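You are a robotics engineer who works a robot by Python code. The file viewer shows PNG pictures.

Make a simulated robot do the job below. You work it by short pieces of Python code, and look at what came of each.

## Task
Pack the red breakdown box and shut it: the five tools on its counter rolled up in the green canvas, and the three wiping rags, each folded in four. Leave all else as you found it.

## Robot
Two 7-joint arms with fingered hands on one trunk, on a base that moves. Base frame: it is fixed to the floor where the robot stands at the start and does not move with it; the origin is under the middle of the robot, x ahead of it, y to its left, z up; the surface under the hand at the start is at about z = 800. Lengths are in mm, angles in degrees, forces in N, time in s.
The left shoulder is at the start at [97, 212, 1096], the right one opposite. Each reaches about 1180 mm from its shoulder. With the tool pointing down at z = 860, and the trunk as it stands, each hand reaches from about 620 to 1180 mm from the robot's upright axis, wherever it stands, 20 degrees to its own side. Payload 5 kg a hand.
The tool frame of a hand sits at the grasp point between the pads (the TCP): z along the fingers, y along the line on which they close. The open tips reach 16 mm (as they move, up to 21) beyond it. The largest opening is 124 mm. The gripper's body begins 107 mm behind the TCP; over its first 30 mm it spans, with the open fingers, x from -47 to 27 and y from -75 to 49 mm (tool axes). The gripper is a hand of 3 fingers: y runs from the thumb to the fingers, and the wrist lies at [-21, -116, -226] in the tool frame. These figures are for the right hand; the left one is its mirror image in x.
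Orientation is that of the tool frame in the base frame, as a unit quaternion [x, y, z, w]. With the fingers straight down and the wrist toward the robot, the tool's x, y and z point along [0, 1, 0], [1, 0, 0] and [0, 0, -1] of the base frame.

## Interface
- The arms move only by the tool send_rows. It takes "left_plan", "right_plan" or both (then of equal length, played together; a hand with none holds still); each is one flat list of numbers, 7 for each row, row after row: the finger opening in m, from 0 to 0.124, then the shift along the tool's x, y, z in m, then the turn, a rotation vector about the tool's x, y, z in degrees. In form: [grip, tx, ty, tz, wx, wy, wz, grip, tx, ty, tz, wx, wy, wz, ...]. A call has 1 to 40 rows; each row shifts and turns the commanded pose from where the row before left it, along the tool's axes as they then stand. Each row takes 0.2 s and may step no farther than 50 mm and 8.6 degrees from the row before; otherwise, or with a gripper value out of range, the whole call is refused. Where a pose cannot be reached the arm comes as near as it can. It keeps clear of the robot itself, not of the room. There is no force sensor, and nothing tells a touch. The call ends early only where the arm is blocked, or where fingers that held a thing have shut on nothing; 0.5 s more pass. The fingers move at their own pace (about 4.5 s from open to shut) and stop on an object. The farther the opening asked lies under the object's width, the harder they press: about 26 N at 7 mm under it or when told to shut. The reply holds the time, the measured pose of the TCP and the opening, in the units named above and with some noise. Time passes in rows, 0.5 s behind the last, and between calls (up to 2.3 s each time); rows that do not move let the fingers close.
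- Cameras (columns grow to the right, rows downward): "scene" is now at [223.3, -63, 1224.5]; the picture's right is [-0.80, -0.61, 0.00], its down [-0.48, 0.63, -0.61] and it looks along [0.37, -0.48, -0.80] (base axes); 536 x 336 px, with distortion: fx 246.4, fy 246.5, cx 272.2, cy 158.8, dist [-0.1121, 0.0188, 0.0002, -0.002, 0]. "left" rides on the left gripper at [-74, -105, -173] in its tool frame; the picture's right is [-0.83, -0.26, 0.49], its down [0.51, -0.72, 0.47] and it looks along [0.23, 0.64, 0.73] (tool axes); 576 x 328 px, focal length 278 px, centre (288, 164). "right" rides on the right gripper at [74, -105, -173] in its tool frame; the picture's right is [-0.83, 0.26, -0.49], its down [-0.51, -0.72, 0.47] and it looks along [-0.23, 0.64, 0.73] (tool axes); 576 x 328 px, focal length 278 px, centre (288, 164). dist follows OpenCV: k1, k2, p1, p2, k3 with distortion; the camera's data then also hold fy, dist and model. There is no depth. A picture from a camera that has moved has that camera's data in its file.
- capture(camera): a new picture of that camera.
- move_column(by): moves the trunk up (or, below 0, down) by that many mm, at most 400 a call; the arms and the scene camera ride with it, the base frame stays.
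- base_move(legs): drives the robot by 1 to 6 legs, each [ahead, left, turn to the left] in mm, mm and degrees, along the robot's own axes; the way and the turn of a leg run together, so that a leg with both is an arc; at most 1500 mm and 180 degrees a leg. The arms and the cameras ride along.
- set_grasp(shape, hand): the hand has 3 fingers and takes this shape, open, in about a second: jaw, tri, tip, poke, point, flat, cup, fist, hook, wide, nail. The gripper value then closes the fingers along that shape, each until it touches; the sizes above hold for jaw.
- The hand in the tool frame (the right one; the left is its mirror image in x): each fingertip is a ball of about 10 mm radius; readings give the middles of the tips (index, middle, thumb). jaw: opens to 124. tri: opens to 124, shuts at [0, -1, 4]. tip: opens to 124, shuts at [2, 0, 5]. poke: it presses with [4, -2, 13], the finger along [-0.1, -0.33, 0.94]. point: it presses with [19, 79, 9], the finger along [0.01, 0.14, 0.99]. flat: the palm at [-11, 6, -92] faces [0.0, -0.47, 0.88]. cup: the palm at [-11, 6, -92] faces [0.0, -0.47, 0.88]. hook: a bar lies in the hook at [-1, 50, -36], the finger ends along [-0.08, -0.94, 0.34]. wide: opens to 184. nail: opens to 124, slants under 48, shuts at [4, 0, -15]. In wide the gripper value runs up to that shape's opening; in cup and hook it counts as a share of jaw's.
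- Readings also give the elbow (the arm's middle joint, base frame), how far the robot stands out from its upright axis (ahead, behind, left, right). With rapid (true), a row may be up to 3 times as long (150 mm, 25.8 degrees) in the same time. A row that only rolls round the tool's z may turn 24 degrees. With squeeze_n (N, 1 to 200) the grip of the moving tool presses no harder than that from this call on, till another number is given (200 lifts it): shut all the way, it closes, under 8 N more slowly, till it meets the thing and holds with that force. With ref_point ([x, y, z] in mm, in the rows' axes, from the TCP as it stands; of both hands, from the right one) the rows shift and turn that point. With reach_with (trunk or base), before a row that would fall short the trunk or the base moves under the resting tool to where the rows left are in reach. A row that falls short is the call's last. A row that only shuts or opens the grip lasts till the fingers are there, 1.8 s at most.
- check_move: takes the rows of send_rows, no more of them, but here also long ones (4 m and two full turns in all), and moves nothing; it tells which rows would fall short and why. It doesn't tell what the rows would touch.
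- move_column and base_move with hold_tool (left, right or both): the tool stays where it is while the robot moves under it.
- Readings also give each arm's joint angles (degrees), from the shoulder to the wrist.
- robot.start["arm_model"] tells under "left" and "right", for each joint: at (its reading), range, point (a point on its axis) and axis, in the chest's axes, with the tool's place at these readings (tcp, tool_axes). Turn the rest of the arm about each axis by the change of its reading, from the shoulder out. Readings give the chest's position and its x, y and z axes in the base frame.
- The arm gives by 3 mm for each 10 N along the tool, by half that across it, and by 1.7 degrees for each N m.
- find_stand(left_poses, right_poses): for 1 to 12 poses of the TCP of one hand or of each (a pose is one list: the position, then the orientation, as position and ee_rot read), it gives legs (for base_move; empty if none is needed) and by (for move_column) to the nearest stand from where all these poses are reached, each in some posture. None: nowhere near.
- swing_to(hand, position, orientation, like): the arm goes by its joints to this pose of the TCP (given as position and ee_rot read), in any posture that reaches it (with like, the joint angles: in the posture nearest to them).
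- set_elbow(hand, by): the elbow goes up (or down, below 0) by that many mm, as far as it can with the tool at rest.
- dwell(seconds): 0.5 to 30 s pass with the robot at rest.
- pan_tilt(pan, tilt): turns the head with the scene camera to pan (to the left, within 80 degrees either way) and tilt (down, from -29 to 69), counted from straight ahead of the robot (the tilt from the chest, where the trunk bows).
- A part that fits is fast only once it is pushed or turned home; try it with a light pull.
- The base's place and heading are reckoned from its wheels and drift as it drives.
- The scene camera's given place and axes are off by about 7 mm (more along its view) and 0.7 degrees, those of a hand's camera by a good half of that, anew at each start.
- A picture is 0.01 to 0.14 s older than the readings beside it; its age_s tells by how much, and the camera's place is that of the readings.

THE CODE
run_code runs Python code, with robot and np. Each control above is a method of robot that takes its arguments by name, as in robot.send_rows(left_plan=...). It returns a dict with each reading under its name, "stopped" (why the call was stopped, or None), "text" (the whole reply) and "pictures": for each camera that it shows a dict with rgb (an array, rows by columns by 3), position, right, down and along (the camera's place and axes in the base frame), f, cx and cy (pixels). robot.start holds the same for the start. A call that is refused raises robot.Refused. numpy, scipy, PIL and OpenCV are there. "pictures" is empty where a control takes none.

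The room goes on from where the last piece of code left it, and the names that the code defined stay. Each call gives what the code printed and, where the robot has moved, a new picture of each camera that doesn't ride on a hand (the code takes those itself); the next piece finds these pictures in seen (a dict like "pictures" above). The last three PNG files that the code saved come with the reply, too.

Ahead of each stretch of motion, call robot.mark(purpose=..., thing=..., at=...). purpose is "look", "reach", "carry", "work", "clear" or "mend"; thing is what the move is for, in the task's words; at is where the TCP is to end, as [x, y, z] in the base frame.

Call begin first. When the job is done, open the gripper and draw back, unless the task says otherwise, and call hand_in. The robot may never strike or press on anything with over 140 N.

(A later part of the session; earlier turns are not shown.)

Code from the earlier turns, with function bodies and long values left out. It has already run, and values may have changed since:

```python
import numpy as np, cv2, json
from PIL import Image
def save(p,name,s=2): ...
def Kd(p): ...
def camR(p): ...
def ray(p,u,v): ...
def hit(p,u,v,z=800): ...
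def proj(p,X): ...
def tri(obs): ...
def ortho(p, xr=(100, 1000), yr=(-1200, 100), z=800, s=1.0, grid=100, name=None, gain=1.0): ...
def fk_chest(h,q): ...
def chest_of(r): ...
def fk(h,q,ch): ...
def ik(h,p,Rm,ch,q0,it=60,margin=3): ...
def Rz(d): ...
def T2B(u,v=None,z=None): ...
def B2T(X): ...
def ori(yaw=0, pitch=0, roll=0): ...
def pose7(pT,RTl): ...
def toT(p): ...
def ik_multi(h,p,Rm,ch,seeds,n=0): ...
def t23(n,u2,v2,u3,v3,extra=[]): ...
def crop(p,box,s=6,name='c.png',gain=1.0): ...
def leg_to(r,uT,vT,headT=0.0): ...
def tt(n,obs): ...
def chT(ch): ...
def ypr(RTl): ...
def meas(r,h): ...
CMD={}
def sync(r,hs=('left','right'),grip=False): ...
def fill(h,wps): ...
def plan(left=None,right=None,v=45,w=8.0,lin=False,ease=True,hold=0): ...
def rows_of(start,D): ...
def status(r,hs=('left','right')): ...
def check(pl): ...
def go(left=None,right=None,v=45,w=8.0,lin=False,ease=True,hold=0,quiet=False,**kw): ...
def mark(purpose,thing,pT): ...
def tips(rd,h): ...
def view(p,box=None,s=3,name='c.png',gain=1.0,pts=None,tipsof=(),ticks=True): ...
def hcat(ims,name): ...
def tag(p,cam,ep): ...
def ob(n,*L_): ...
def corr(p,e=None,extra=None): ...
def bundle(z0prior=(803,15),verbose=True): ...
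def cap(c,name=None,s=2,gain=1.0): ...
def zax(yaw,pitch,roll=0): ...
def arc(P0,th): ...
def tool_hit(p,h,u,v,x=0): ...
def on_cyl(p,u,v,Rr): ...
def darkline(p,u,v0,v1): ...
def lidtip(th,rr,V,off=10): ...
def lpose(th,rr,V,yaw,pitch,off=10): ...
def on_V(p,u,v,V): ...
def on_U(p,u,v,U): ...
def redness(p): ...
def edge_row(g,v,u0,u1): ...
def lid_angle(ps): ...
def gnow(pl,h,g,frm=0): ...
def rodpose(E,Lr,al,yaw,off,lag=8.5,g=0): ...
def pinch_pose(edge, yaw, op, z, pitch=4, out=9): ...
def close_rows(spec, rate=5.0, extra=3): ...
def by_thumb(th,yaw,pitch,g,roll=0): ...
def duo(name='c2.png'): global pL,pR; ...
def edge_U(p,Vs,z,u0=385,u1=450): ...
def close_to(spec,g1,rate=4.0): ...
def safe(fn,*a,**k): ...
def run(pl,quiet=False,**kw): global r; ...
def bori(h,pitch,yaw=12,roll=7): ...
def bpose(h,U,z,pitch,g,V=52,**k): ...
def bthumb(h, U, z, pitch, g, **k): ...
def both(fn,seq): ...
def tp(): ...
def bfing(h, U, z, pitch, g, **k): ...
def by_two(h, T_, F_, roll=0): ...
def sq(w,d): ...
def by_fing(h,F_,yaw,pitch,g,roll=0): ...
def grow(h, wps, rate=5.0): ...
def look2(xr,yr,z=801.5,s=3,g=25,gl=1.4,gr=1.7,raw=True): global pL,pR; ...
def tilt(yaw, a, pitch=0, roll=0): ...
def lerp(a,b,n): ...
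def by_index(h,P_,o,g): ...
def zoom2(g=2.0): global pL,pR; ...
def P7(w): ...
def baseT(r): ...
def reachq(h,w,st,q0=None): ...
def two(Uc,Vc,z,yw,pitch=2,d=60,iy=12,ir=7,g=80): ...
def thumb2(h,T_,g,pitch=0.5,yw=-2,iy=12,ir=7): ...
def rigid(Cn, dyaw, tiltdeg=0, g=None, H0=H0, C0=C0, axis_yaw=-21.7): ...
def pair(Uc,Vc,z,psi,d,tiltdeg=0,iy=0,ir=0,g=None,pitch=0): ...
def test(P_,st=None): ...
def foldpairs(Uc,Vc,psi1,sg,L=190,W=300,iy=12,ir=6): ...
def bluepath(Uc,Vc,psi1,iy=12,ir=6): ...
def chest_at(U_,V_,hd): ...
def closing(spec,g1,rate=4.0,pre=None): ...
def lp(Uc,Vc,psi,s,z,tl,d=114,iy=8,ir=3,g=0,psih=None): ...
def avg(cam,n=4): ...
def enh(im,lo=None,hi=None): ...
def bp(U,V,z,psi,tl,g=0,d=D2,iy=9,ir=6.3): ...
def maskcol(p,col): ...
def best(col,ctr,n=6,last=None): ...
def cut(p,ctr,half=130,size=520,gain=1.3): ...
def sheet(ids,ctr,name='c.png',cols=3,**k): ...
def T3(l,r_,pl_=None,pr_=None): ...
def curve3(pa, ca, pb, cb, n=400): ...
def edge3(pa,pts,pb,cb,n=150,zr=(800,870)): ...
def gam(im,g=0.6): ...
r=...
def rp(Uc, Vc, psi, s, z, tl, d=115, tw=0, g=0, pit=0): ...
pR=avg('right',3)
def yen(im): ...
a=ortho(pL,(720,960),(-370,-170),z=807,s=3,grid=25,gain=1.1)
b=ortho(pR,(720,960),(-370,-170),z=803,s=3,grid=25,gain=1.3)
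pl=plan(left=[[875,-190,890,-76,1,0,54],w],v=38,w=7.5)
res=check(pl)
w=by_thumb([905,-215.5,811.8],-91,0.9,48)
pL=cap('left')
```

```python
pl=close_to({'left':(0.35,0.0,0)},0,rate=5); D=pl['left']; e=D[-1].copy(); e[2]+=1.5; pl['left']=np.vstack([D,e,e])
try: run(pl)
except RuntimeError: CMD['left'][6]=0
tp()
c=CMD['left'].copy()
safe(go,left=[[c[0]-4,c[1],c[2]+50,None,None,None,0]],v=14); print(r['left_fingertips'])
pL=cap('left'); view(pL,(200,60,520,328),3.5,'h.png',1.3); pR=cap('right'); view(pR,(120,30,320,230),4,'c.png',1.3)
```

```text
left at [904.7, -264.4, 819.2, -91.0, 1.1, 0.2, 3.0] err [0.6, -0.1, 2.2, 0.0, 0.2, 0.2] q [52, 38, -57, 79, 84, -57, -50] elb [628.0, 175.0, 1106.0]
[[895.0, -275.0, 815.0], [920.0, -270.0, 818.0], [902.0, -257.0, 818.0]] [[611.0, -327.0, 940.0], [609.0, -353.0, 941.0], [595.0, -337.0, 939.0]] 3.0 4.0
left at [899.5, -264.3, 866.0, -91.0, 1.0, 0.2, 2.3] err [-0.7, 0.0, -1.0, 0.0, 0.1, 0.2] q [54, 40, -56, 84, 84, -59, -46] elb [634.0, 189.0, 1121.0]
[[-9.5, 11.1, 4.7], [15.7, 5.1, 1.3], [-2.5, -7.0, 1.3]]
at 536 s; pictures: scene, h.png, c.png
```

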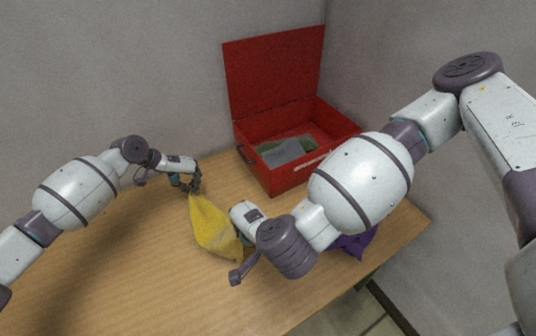

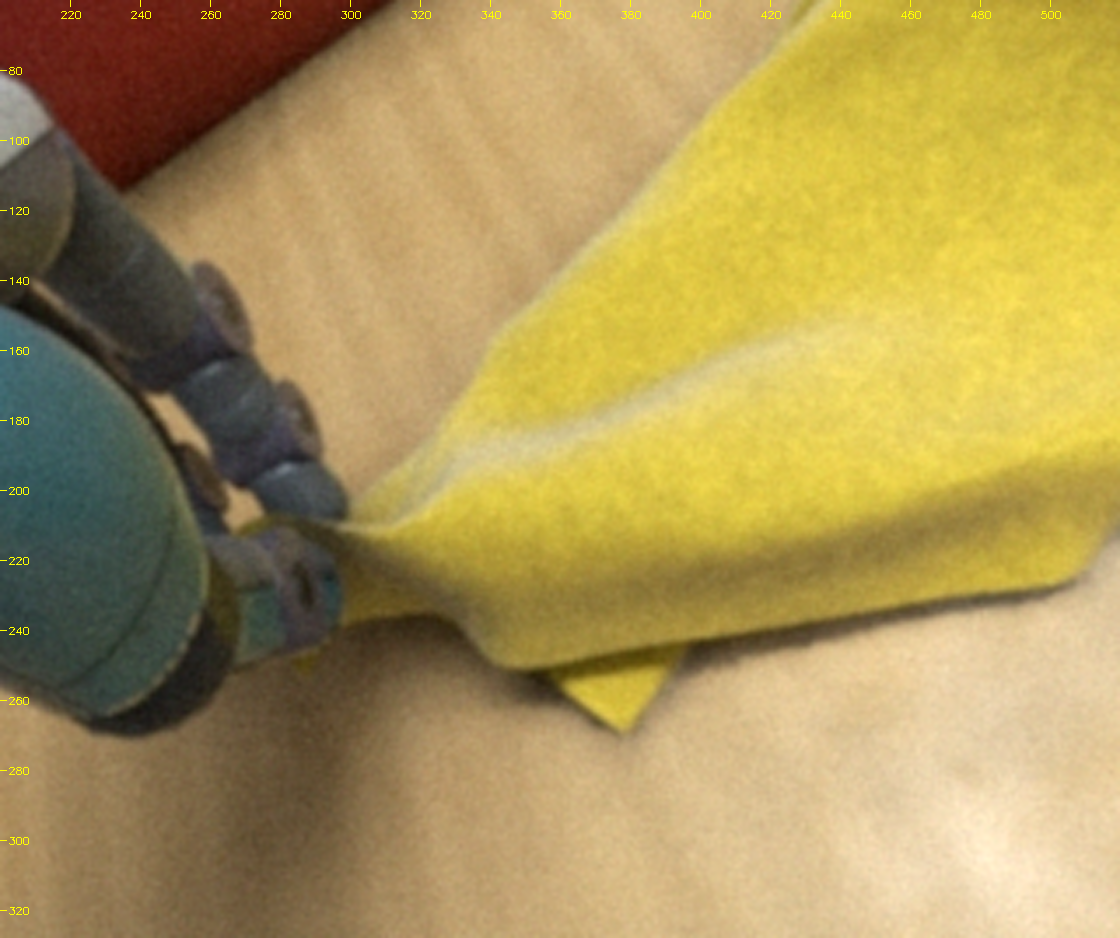

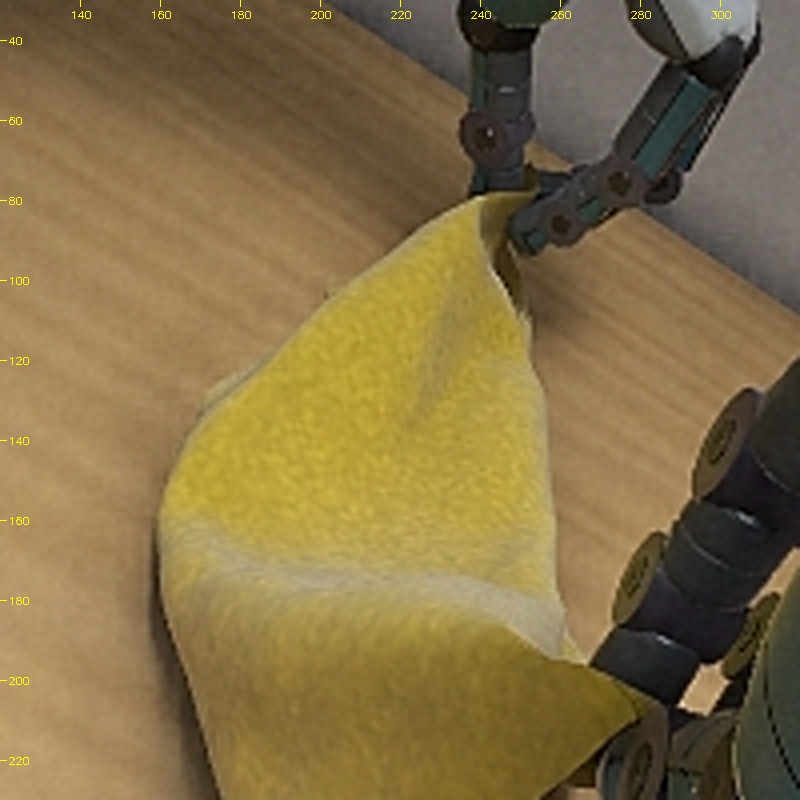

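```python
Wl=[[903,-285,990,-91,1,0,0],[900,-292,1065,-91,1,0,0],[895,-215,1015,-90,1,0,0],[880,-100,930,-89,1,0,0],[862,10,850,-88,1,0,0]]
Wr=[[603,-342,985,0,8,0,0],[603,-345,1015,2,8,0,0],[603,-300,985,6,6,0,0],[602,-230,925,12,4,0,0],[602,-170,868,18,2,0,0]]
for a,b in zip(Wl,Wr): print(test({'left':a,'right':b}),round(np.linalg.norm(np.array(a[:3])-b[:3])))
pl=plan(left=Wl,right=Wr,v=[26,22,26,26,24],w=6); res=check(pl)
if 'every row' in res['text']:
    mark('work','yellow wiping rag',Wl[-1]); safe(run,pl); tp()
    pL=cap('left'); pR=cap('right'); ps=cap('scene')
    ortho(ps,(500,1060),(-400,100),z=803,s=1.8,grid=50,name='o.png',gain=1.2); Image.fromarray(np.vstack([view(pL,None,1.8,None,1.3),view(pR,None,1.8,None,1.5)])).save('h.png')
```

```text
l J4 90 J6 -48 J7 -38 e0,0 elbV 205  r J4 141 J6 -81 J7 86 e3,0 elbV -792 305
  l J4 93 J6 -53 J7 -34 e0,0 elbV 209  r J4 141 J6 -79 J7 83 e14,1 elbV -798 306
  l J4 96 J6 -50 J7 -40 e0,0 elbV 265  r J4 140 J6 -80 J7 83 e0,0 elbV -771 306
  l J4 96 J6 -45 J7 -54 e0,0 elbV 330  r J4 133 J6 -78 J7 82 e0,0 elbV -716 307
  l J4 92 J6 -41 J7 -72 e0,0 elbV 369  r J4 125 J6 -74 J7 80 e0,0 elbV -665 317
check(24 rows): every row is in reach
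left fingertips at the last pose, as now bent (base frame): [[793.0, -311.0, 844.0], [820.0, -314.0, 847.0], [807.0, -295.0, 847.0]]
right fingertips at the last pose, as now bent (base frame): [[510.0, -369.0, 866.0], [506.0, -393.0, 867.0], [493.0, -378.0, 868.0]]
left at [860.7, 10.1, 848.5, -88.0, 0.9, 0.2, 2.3] err [-1.3, 0.1, -1.5, -0.0, -0.1, 0.2] q [37, 66, -48, 92, 103, -54, -65] elb [526.0, 370.0, 1194.0]
right at [602.6, -170.3, 870.0, 18.1, 2.1, 0.4, 4.0] err [0.6, -0.3, 2.0, 0.1, 0.1, 0.4] q [90, 14, -125, 126, 17, -67, 102] elb [544.0, -623.0, 1289.0]
[[852.0, -1.0, 844.0], [877.0, 6.0, 847.0], [858.0, 17.0, 847.0]] [[609.0, -158.0, 867.0], [615.0, -182.0, 868.0], [597.0, -172.0, 869.0]] 2.3 4.0
at 541 s; pictures: scene, o.png, h.png
```

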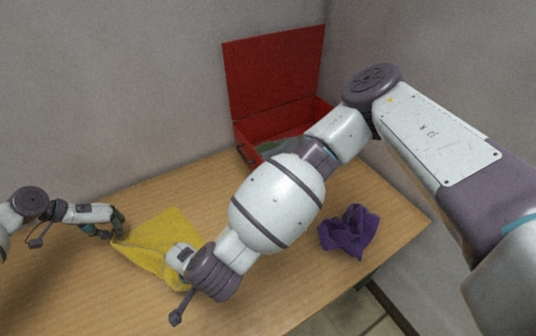

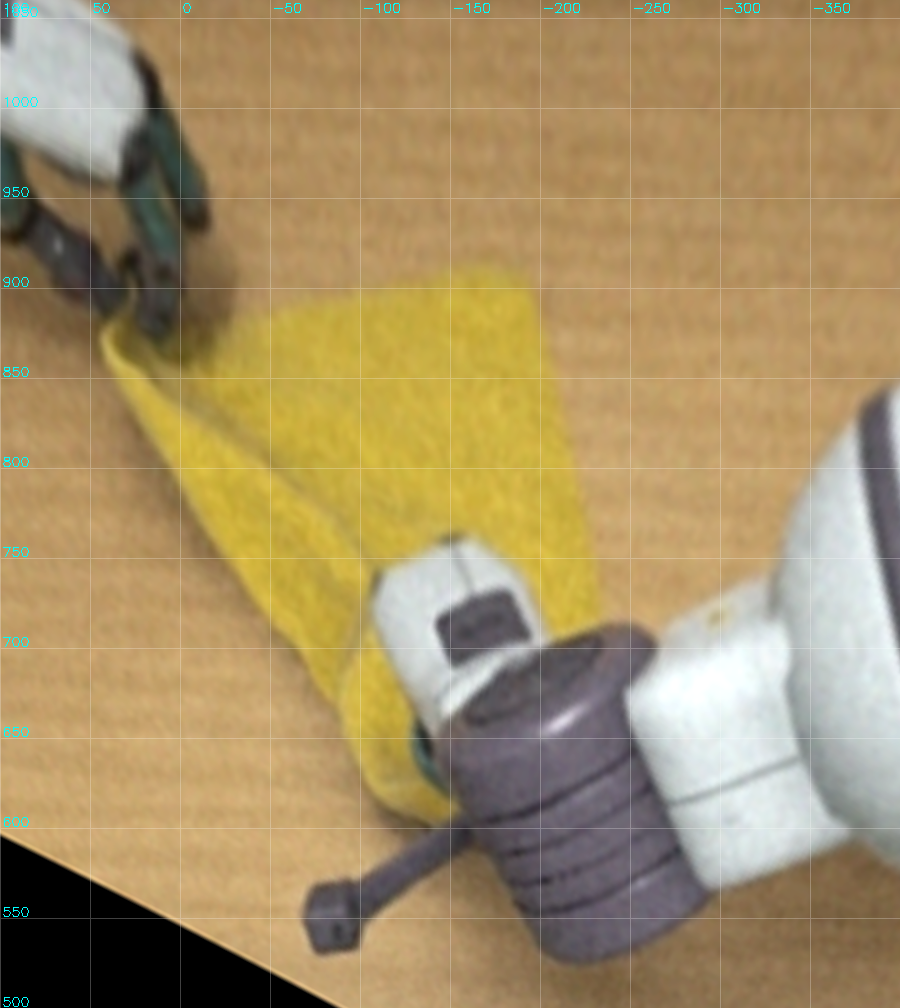

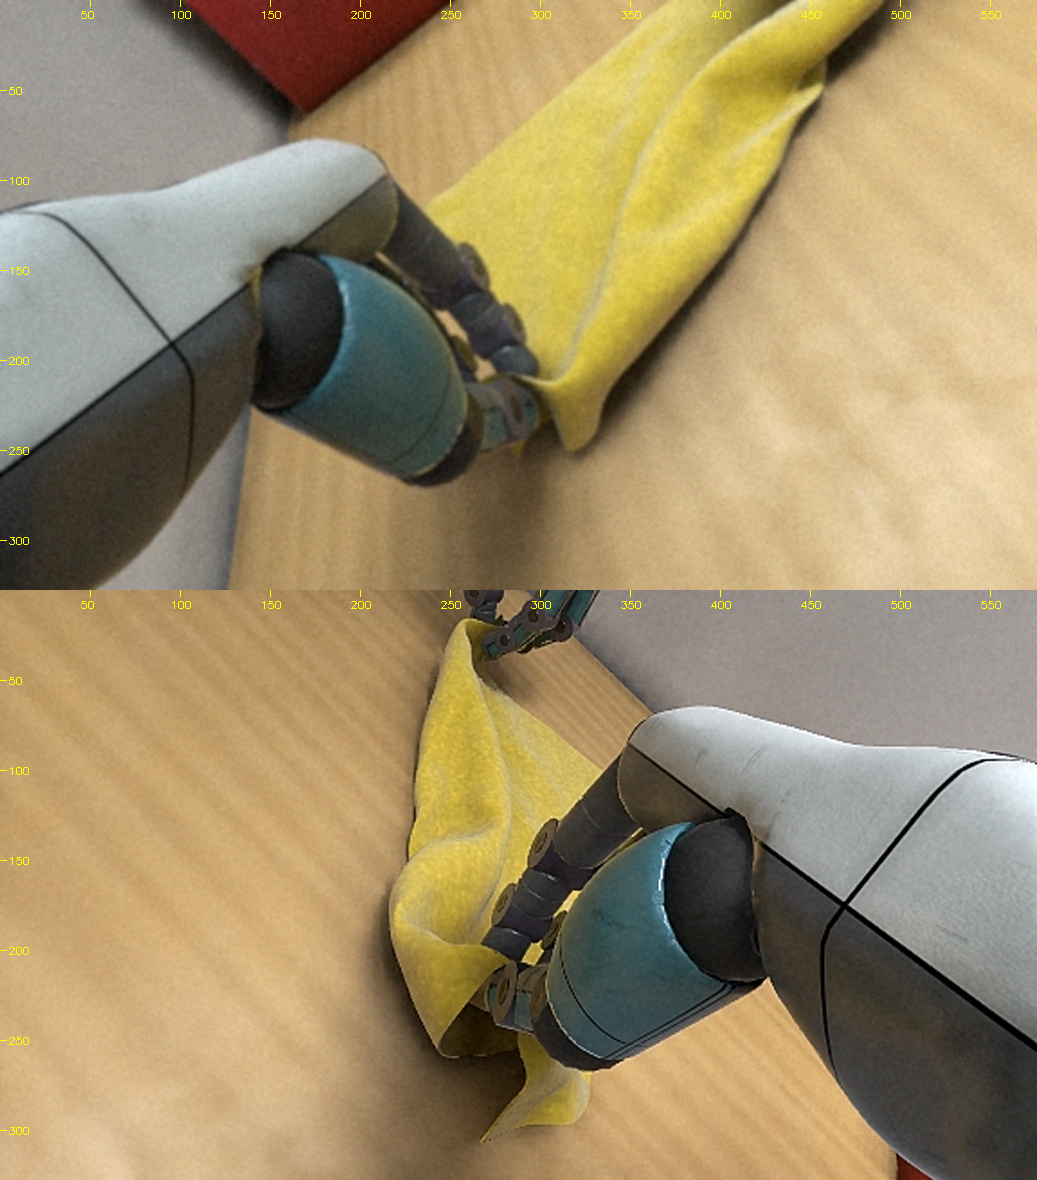

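```python
mark('clear','yellow wiping rag',[610,-172,905])
c=CMD['right'].copy()
w=by_thumb([885,-190,850],90,1.0,54); print(np.round(w,1),reachq('right',w,baseT(r)))
pl=plan(right=[[612,-174,905,22,2,0,34],[760,-190,920,55,2,0,50],w],v=[14,42,40],w=7.5)
a=c.copy(); a[6]=12; b_=c.copy(); b_[6]=20; b_[2]+=3
D=pl['right']; D[:,6]=np.maximum(D[:,6],22); pl['right']=np.vstack([a,b_,D]); res=check(pl)
if 'every row' in res['text']:
    safe(run,{'right':pl['right'][:5]},quiet=True)
    mark('reach','yellow wiping rag',[890,-150,815]); safe(run,{'right':pl['right'][5:]}); tp()
    pR=cap('right'); ortho(pR,(800,950),(-260,-60),z=801,s=5,grid=10,name='o.png',gain=1.5); view(pR,(60,60,400,328),3,'h.png',1.5)
    ps=cap('scene'); ortho(ps,(500,1060),(-400,100),z=803,s=1.6,grid=50,name='c.png',gain=1.2)
```

```text
[ 885.  -153.6  854.4   90.     1.     0.    54. ] ([81, 2, -102, 59, 118, -50, -68], 0, 0, [570.0, -521.0, 1227.0])
check(15 rows): every row is in reach
right fingertips at the last pose, as now bent (base frame): [[763.0, -452.0, 851.0], [786.0, -462.0, 852.0], [767.0, -470.0, 854.0]]
right at [886.3, -154.3, 855.5, 90.0, 1.2, 0.2, 52.1] err [1.3, -0.7, 1.1, -0.0, 0.2, 0.2] q [100, -10, -143, 58, 2, 38, 82] elb [609.0, -444.0, 1358.0]
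[[852.0, -1.0, 844.0], [877.0, 5.0, 847.0], [859.0, 17.0, 847.0]] [[877.0, -117.0, 851.0], [902.0, -118.0, 851.0], [886.0, -191.0, 851.0]] 2.3 52.1
at 547 s; pictures: scene, o.png, h.png, c.png
```

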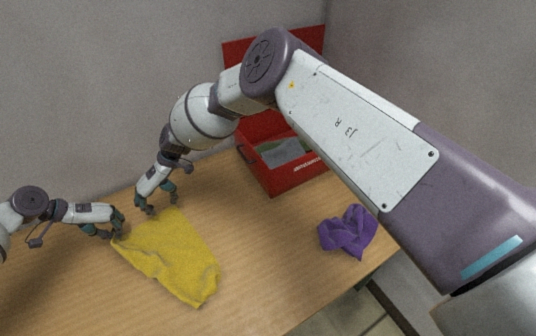

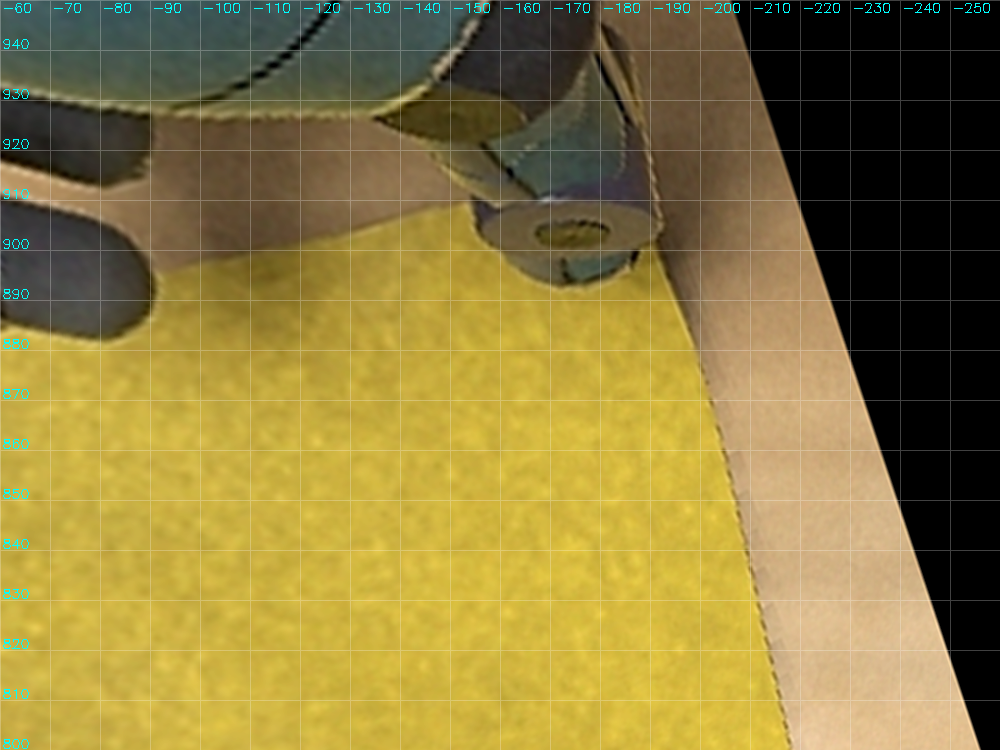

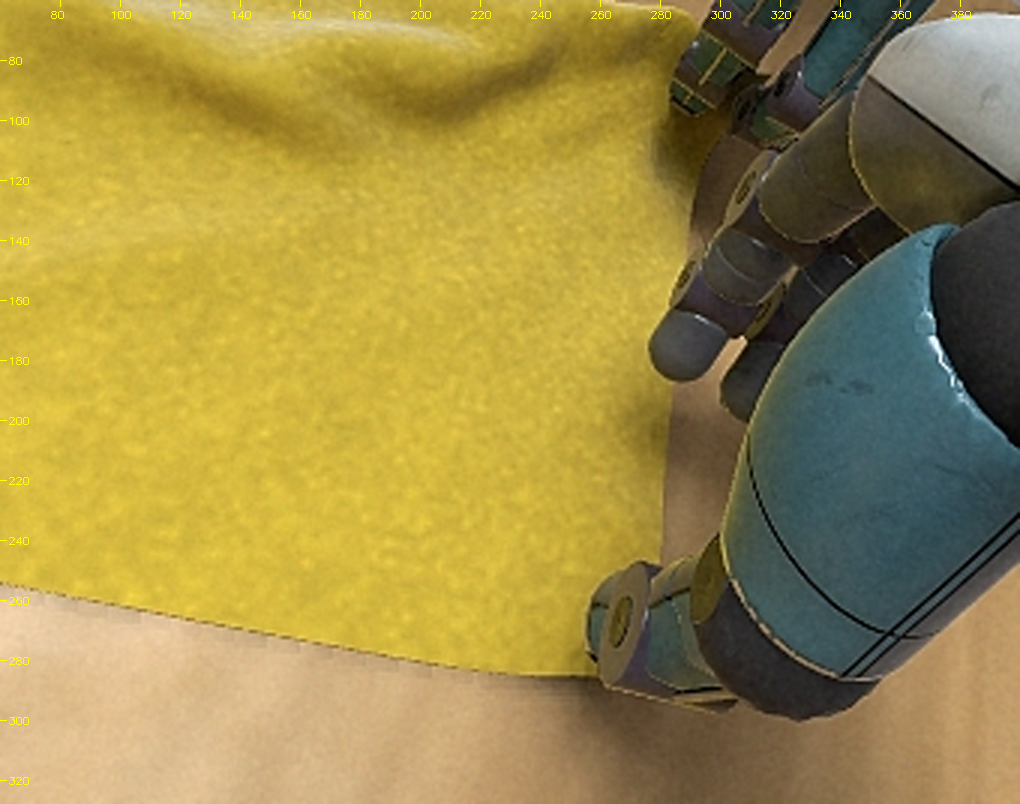

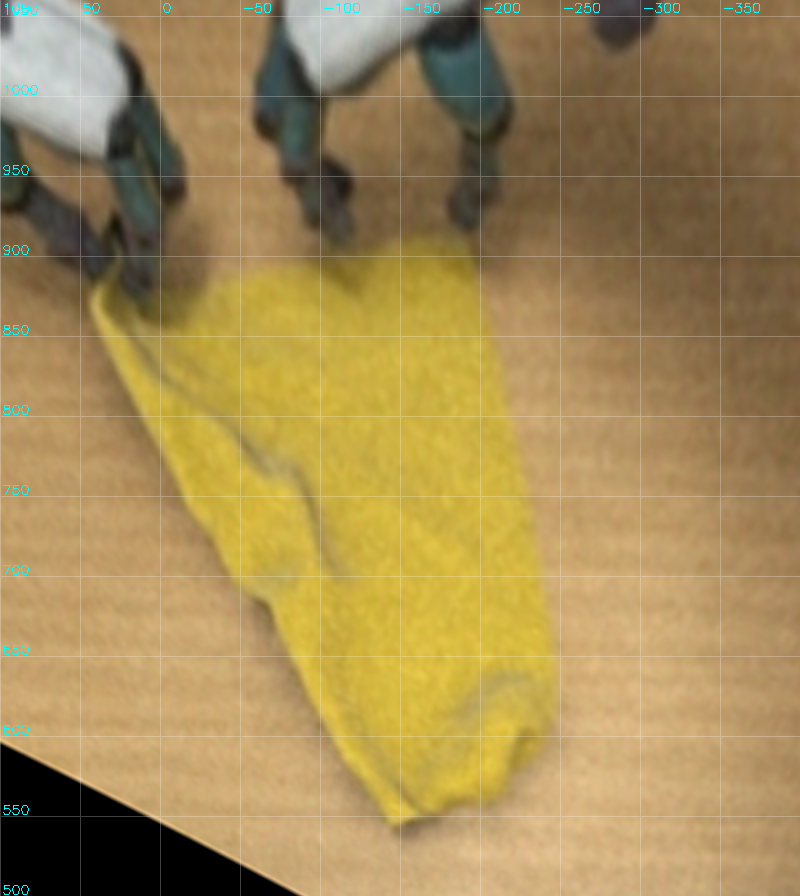

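```python
sync(r,['right'])
w=by_thumb([894,-180,807.2],101,0.7,50)
pl=plan(right=[w],v=14,hold=1); res=check(pl)
if 'every row' in res['text']:
    run(pl)
    mark('work','yellow wiping rag',[886,-130,811])
    try: run(close_to({'right':(0.85,-0.4,0)},20,rate=4.5))
    except RuntimeError: CMD['right'][6]=r['right_grip_width']
    tp(); pR=cap('right'); view(pR,(156,120,376,328),4,'h.png',1.5)
```

```text
check(6 rows): every row is in reach
right fingertips at the last pose, as now bent (base frame): [[770.0, -420.0, 806.0], [795.0, -424.0, 806.0], [766.0, -494.0, 806.0]]
right at [887.6, -144.8, 815.5, 101.0, 0.5, 0.0, 51.2] err [0.2, 1.4, 4.1, -0.0, -0.2, 0.0] q [90, -12, -137, 45, -12, 50, 80] elb [603.0, -421.0, 1286.0]
right at [884.5, -132.0, 814.2, 101.0, 0.7, 0.1, 16.2] err [-0.5, 1.6, 3.2, -0.0, -0.0, 0.1] q [87, -10, -126, 45, -27, 51, 86] elb [597.0, -434.0, 1262.0]
[[853.0, -1.0, 844.0], [877.0, 6.0, 847.0], [860.0, 18.0, 847.0]] [[874.0, -119.0, 810.0], [897.0, -114.0, 811.0], [886.0, -144.0, 812.0]] 1.3 16.2
at 550 s; pictures: scene, h.png
```

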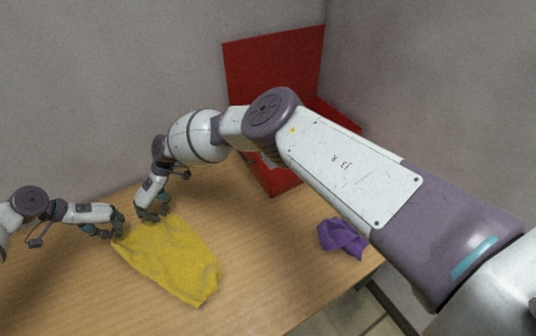

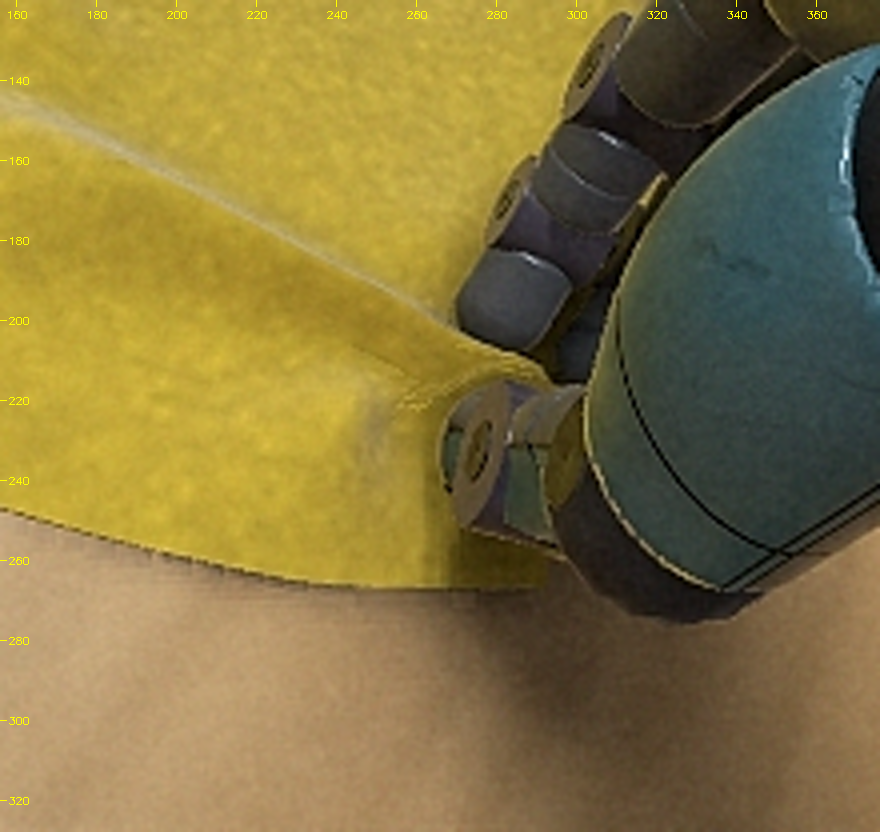

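```python
pl=close_to({'right':(0.35,0.0,0)},0,rate=5); D=pl['right']; e=D[-1].copy(); e[2]+=1.5; pl['right']=np.vstack([D,e,e])
try: run(pl)
except RuntimeError: CMD['right'][6]=0
mark('carry','yellow wiping rag',[870,-140,900])
safe(go,left=[[850,10,904,-86,1,0,0]],right=[[868,-140,900,94,1,0,0]],v=16); tp(); print(r['right_fingertips'])
look2(None,None); ps=cap('scene'); view(ps,(80,150,240,320),6,'c.png',1.2)
```

```text
right at [884.7, -129.9, 814.5, 101.1, 0.7, 0.1, 5.9] err [0.4, 0.3, 2.0, 0.1, -0.0, 0.1] q [84, -8, -118, 45, -37, 53, 90] elb [592.0, -443.0, 1243.0]
left at [849.4, 9.7, 903.3, -86.1, 0.9, 0.0, 1.3] err [-0.6, -0.3, -0.7, -0.1, -0.1, 0.0] q [38, 70, -46, 99, 103, -54, -58] elb [517.0, 391.0, 1226.0]
right at [866.6, -138.9, 899.0, 94.1, 0.9, -0.1, 5.3] err [-1.4, 1.1, -1.0, 0.1, -0.1, -0.1] q [90, 2, -110, 65, -51, 47, 110] elb [586.0, -525.0, 1289.0]
[[842.0, -2.0, 898.0], [865.0, 6.0, 901.0], [848.0, 17.0, 901.0]] [[857.0, -127.0, 895.0], [882.0, -131.0, 897.0], [865.0, -146.0, 897.0]] 1.3 5.3
[[8.8, 12.5, 3.7], [-15.7, 6.7, 2.0], [2.1, -7.3, 2.1]]
at 555 s; pictures: scene, h.png, c.png
```

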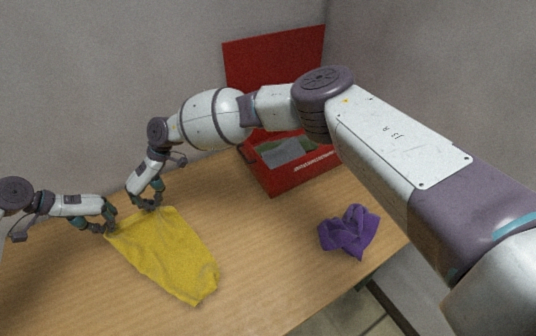

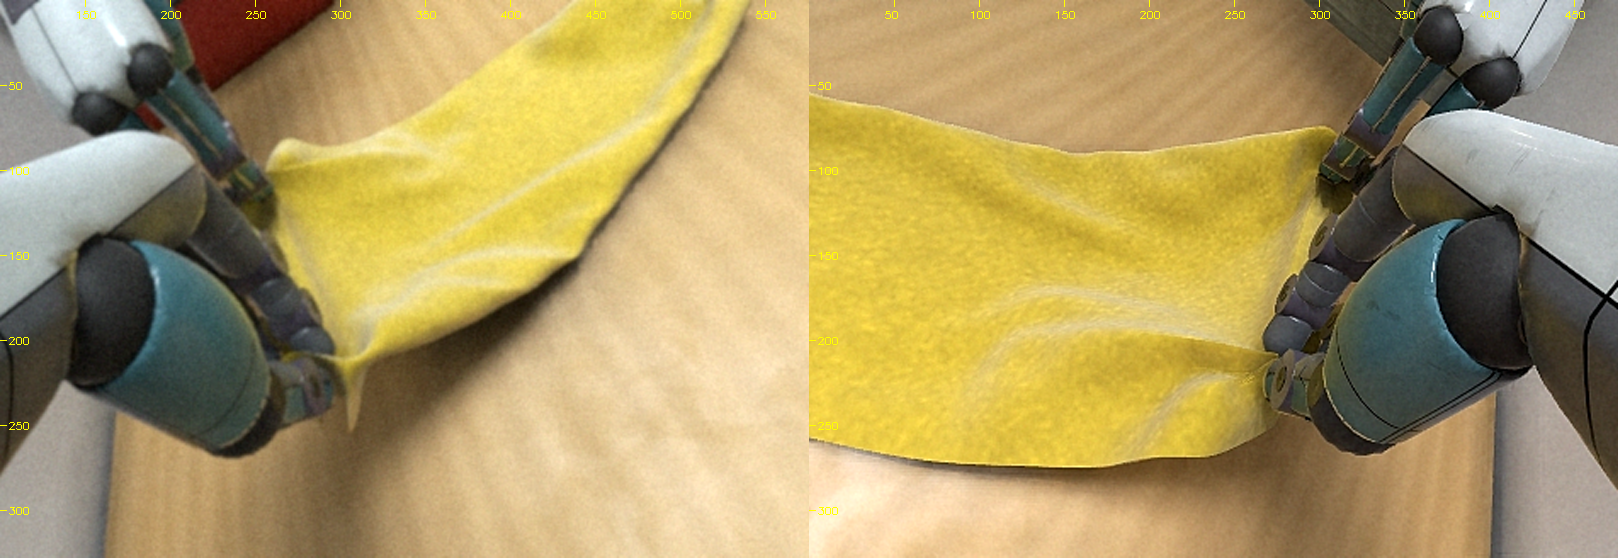

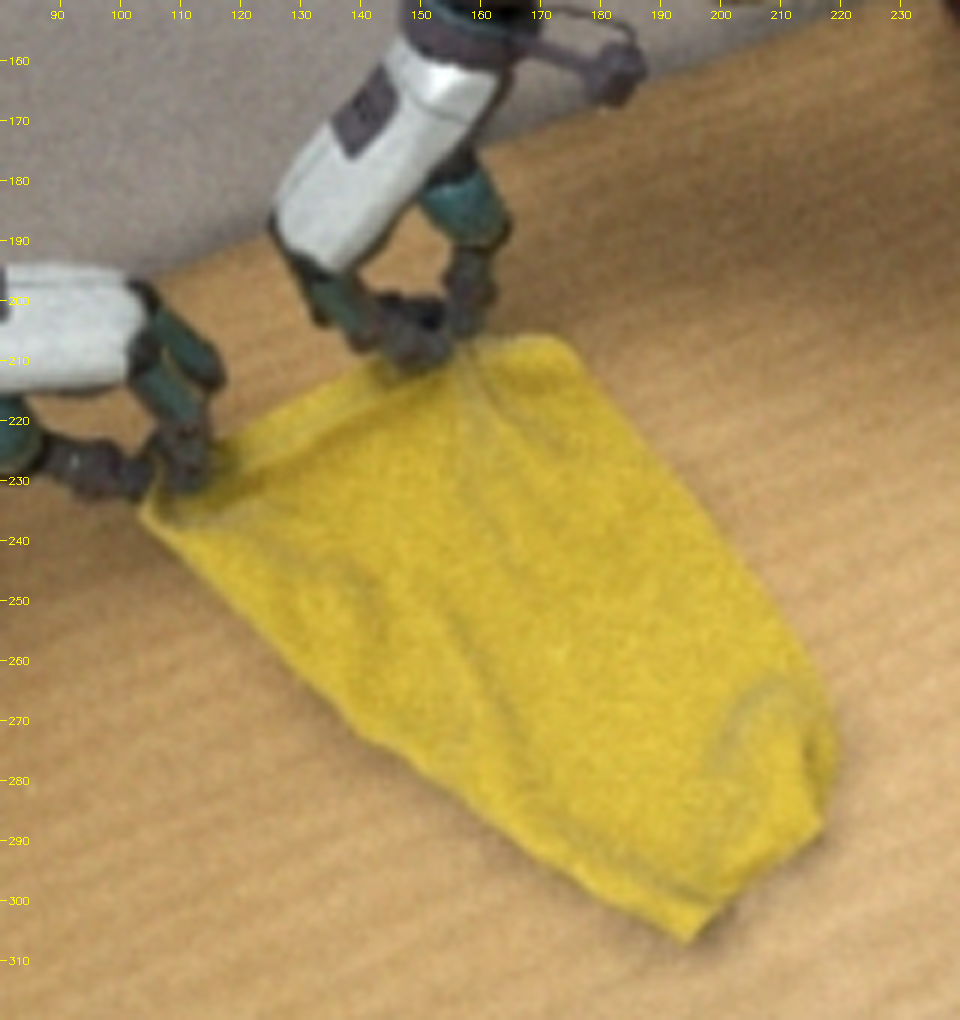

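```python
CY=(750,-120,-46); DY=75
Wh=[rp(845,-90,-8,0,1030,0,DY,4),rp(835,-150,-28,0,1150,0,DY,8),rp(*CY,112,1195,0,DY,12)]
Wf=[rp(*CY,105,1150,0,DY,12),rp(*CY,10,1065,0,DY,12),rp(*CY,-88,975,-4,DY,12),rp(*CY,-20,955,-15,DY,14),rp(*CY,45,900,-24,DY,16),rp(*CY,72,832,-28,DY,18)]
for w in Wh+Wf: print(np.round(w['left'][:6]),np.round(w['right'][:6]),test(w))
res=check(plan(left=[w['left'] for w in Wh+Wf],right=[w['right'] for w in Wh+Wf],v=40,w=7))
```

```text
[ 855.  -16. 1034.  -94.   -0.    0.] [ 835. -164. 1030.   78.   -0.    0.]   l J4 102 J6 -58 J7 -60 e0,0 elbV 388  r J4 87 J6 -45 J7 -32 e0,0 elbV -617
[ 870.  -84. 1154. -110.   -0.    0.] [ 800. -216. 1150.   54.   -0.    0.]   l J4 97 J6 -75 J7 -63 e0,0 elbV 334  r J4 105 J6 -50 J7 10 e0,0 elbV -692
[ 882. -148. 1199. -124.   -0.    0.] [ 774. -253. 1195.   32.   -0.    0.]   l J4 90 J6 -85 J7 -70 e0,0 elbV 265  r J4 114 J6 -62 J7 40 e0,0 elbV -723
[ 877. -143. 1154. -124.   -0.    0.] [ 769. -248. 1150.   32.   -0.    0.]   l J4 91 J6 -82 J7 -72 e0,0 elbV 273  r J4 115 J6 -61 J7 42 e0,0 elbV -722
[ 811.  -75. 1069. -124.   -0.    0.] [ 703. -179. 1065.   32.   -0.    0.]   l J4 103 J6 -74 J7 -76 e0,0 elbV 345  r J4 122 J6 -64 J7 56 e0,0 elbV -687
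[ 743.   -5.  979. -124.   -1.   -4.] [ 635. -109.  975.   32.   -1.    4.]   l J4 109 J6 -69 J7 -81 e0,0 elbV 389  r J4 124 J6 -66 J7 66 e0,0 elbV -640
[ 790.  -54.  959. -122.   -4.  -15.] [ 682. -158.  955.   30.   -4.   15.]   l J4 96 J6 -77 J7 -73 e0,0 elbV 314  r J4 116 J6 -52 J7 56 e0,0 elbV -689
[ 835. -100.  904. -119.   -7.  -23.] [ 727. -204.  900.   27.   -7.   23.]   l J4 78 J6 -82 J7 -70 e0,0 elbV 221  r J4 103 J6 -40 J7 41 e0,0 elbV -704
[ 854. -120.  836. -116.   -9.  -27.] [ 746. -224.  832.   24.   -9.   27.]   l J4 65 J6 -83 J7 -73 e0,0 elbV 161  r J4 94 J6 -34 J7 32 e0,0 elbV -691
check(25 rows): right hand would fall short: row 11, 12, 13 (row 11: joint 3, 7 at its end (1 is at the shoulder); short by 8.0 mm and 3.0 degrees; another posture of the arm reaches the last pose; with reach_with the robot looks for a place from which the rows are in reach)
left fingertips at the last pose, as now bent (base frame): [[737.0, -421.0, 833.0], [756.0, -434.0, 826.0], [756.0, -416.0, 835.0]]
right fingertips at the last pose, as now bent (base frame): [[624.0, -468.0, 830.0], [620.0, -491.0, 821.0], [606.0, -477.0, 831.0]]
at 555 s; pictures: scene
```

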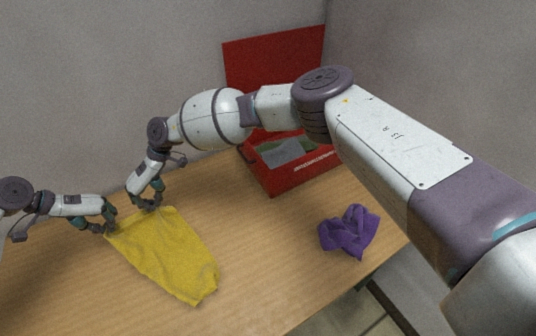

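```python
ch=chest_of(r); q=np.array(r['right_joint angles'],float); pp,RR,pts,axs=fk('right',q,ch)
def selfmo(h,q,ch,step,n):
    p0,R0,_,_=fk(h,q,ch); out=[]; prev=None
    for i in range(n):
        pp,RR,pts,axs=fk(h,q,ch); J=np.vstack([np.cross(axs,pp-pts).T/300,axs.T]); nv=np.linalg.svd(J)[2][-1]
        if prev is None: nv=nv*np.sign(nv[2])*np.sign(step)
        elif nv@prev<0: nv=-nv
        prev=nv; q,ep,er,pts=ik(h,p0,R0,ch,q+abs(step)*nv,margin=0); out.append((q.round(0).astype(int).tolist(),B2T(pts[3]).round(0).tolist()))
    return out
for x in selfmo('right',q,ch,-10,10): print(x)
print()
for x in selfmo('right',q,ch,15,10): print(x)
```

```text
([92, 1, -115, 65, -44, 45, 107], [591.0, -518.0, 1309.0])
([95, -1, -120, 65, -36, 43, 104], [596.0, -509.0, 1328.0])
([97, -2, -125, 65, -29, 41, 100], [600.0, -499.0, 1345.0])
([99, -4, -129, 65, -22, 40, 96], [603.0, -488.0, 1361.0])
([101, -6, -133, 65, -14, 39, 91], [605.0, -475.0, 1375.0])
([103, -8, -137, 65, -7, 39, 87], [607.0, -462.0, 1389.0])
([105, -9, -141, 65, 1, 38, 83], [609.0, -447.0, 1400.0])
([106, -12, -145, 65, 9, 39, 78], [609.0, -432.0, 1411.0])
([107, -12, -147, 65, 12, 39, 77], [610.0, -426.0, 1415.0])
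([107, -12, -147, 65, 12, 39, 77], [610.0, -426.0, 1415.0])

([85, 3, -102, 65, -61, 51, 114], [576.0, -533.0, 1257.0])
([80, 4, -94, 65, -70, 56, 117], [565.0, -534.0, 1222.0])
([75, 4, -85, 65, -80, 62, 118], [553.0, -529.0, 1187.0])
([70, 3, -76, 65, -89, 67, 119], [539.0, -518.0, 1152.0])
([64, 1, -66, 65, -97, 73, 119], [525.0, -499.0, 1120.0])
([60, -2, -57, 65, -106, 79, 117], [512.0, -475.0, 1091.0])
([55, -5, -48, 65, -115, 85, 115], [498.0, -444.0, 1068.0])
([51, -9, -39, 65, -123, 90, 112], [487.0, -409.0, 1051.0])
([48, -14, -31, 65, -133, 95, 109], [476.0, -372.0, 1040.0])
([45, -18, -22, 65, -142, 99, 104], [468.0, -333.0, 1037.0])
at 555 s; pictures: none, as the robot has not moved
```

```python
def tryp(W,v=30,w=5):
    pl=plan(left=[x['left'] for x in W],right=[x['right'] for x in W],v=v,w=w); N=len(pl['left'])
    k=int(np.ceil(N/40)); idx=sorted(set(list(range(k-1,N,k))+[N-1]))[-40:]
    res=robot.check_move(**{h+'_plan':rows_of(CMD[h],D[idx]) for h,D in pl.items()}); print(N,res['text'].split('\n')[0][:260]); return pl
V1=[rp(810,-110,-22,0,925,0,DY,10),rp(790,-150,-42,0,1000,0,DY,12),rp(*CY,112,1190,0,DY,12)]
V2=[rp(800,-130,-15,0,915,0,DY,15),rp(770,-170,-40,0,950,0,DY,20),rp(*CY,112,1190,0,DY,15)]
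V3=[rp(870,-80,-20,0,960,0,DY,10),rp(860,-130,-42,0,1050,0,DY,14),rp(*CY,112,1190,0,DY,12)]
V4=[rp(800,-80,0,0,1050,0,DY,4),rp(790,-130,-20,0,1160,0,DY,10),rp(*CY,112,1190,0,DY,12)]
for V_ in (V1,V2,V3,V4): tryp(V_+Wf)
```

```text
38 every row is in reach
41 every row is in reach
37 every row is in reach
36 right hand would fall short: row 17, 18, 19, 20 (row 17: joint 3, 7 at its end (1 is at the shoulder); short by 4.0 mm and 2.0 degrees; another posture of the arm reaches the last pose; with reach_with the robot looks for a place from which the rows are in rea
at 555 s; pictures: scene
```

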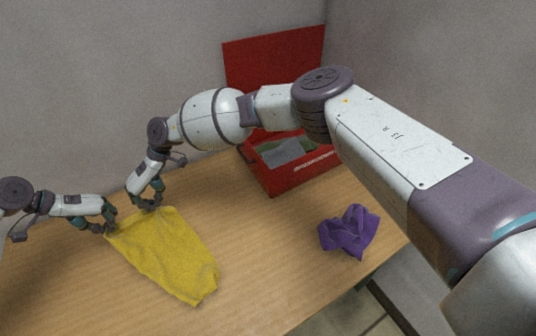

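```python
mark('carry','yellow wiping rag',V1[-1]['right'])
safe(go,left=[x['left'] for x in V1],right=[x['right'] for x in V1],v=30,w=5); tp()
look2(None,None); ps=avg('scene',2); view(ps,(60,60,260,300),4.5,'c.png',1.2)
```

```text
left at [879.4, -147.1, 1192.9, -123.9, 0.0, 0.2, 1.3] err [-2.3, 1.4, -1.1, 0.1, 0.0, 0.2] q [74, 49, -48, 91, 109, -98, -63] elb [675.0, 234.0, 1258.0]
right at [771.8, -251.2, 1189.1, 32.4, -0.1, -0.2, 4.3] err [-2.1, 1.5, -0.9, 0.4, -0.1, -0.2] q [150, 3, -146, 115, 98, -4, 50] elb [431.0, -501.0, 1734.0]
[[866.0, -152.0, 1188.0], [889.0, -160.0, 1191.0], [883.0, -141.0, 1191.0]] [[777.0, -236.0, 1185.0], [783.0, -262.0, 1188.0], [768.0, -254.0, 1188.0]] 1.3 4.3
at 564 s; pictures: scene, h.png, c.png
```

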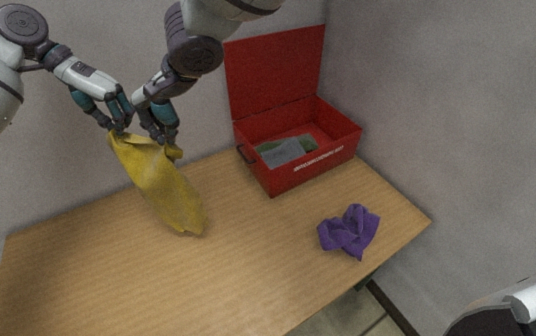

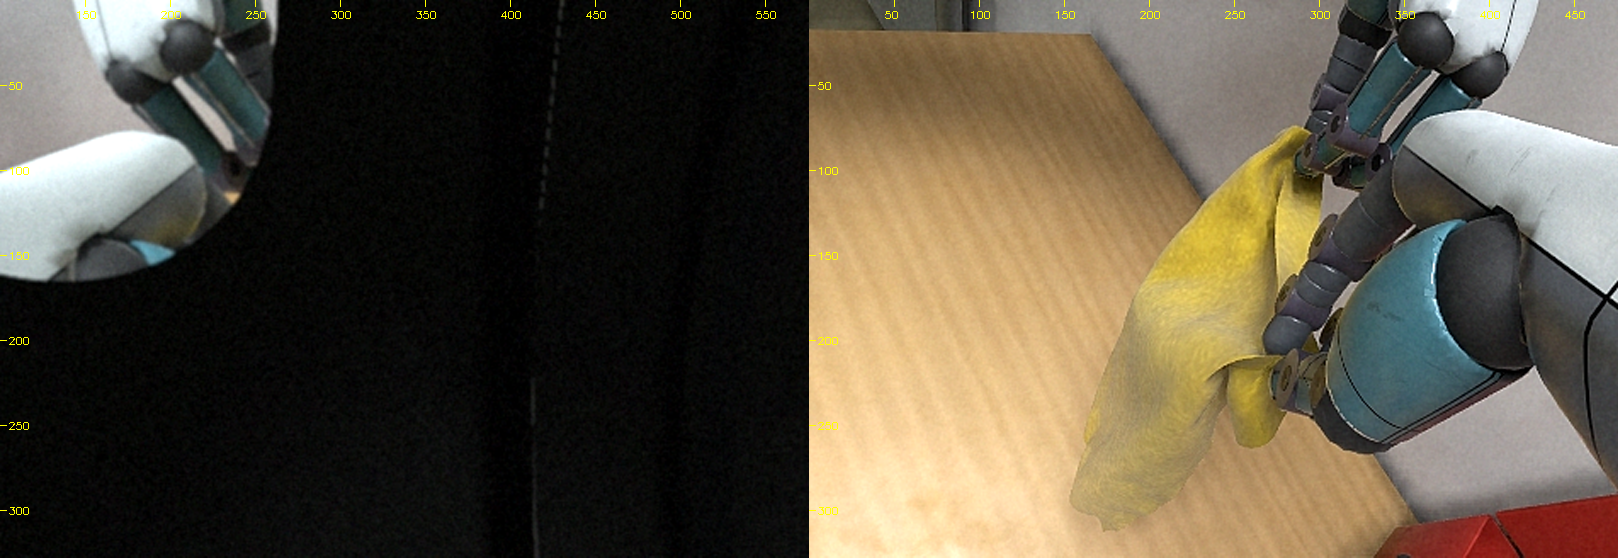

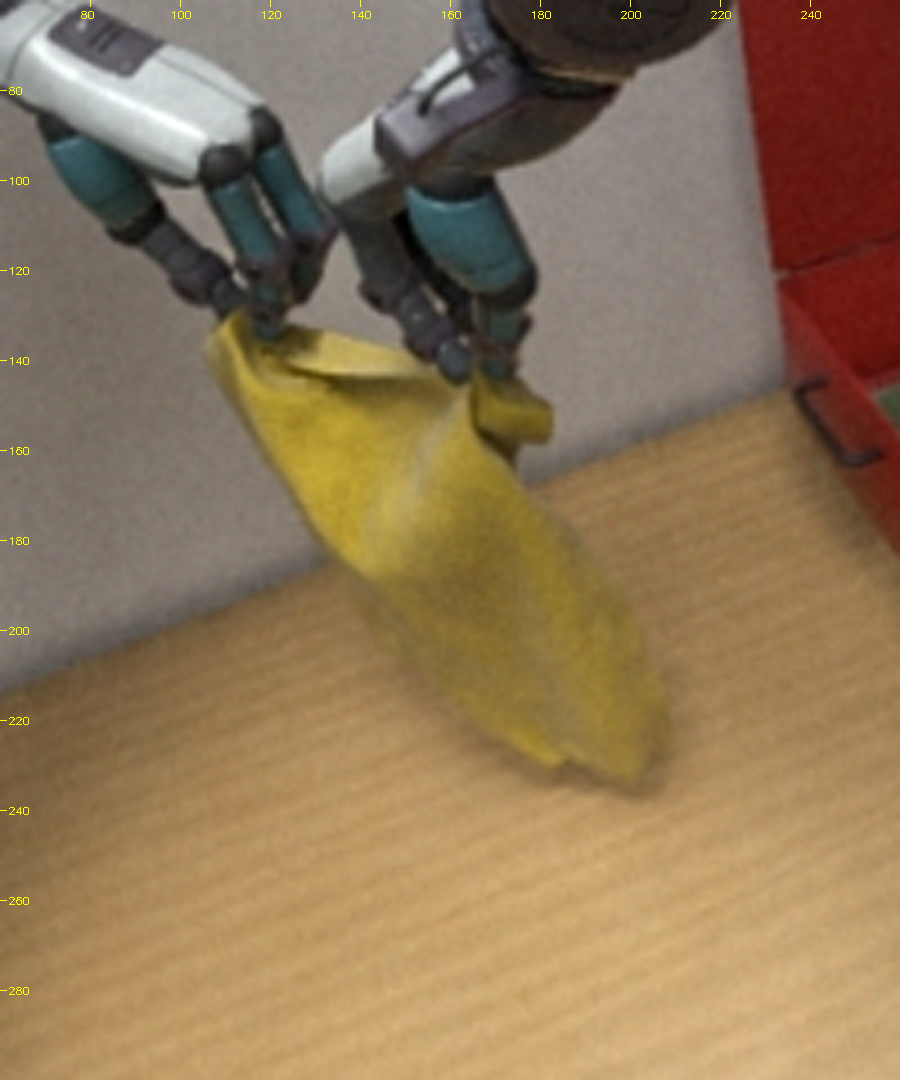

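```python
pR=avg('right',2); ps=avg('scene',4)
Image.fromarray(gam(view(pR,(130,150,310,328),5,None,1.5),0.8)).save('h.png'); Image.fromarray(gam(view(ps,(100,120,220,245),8,None,1.3),0.8)).save('c.png')
print(tri([(pR,173,312),(ps,201.5,234)]),tri([(pR,163,262),(ps,184,229.5)]))
```

```text
(array([ 741.05261149, -257.70179556,  824.6052679 ]), [20.2, 20.2]) (array([ 761.33937029, -198.85046444,  853.10048405]), [3.6, 3.6])
at 564 s; pictures: h.png, c.png
```

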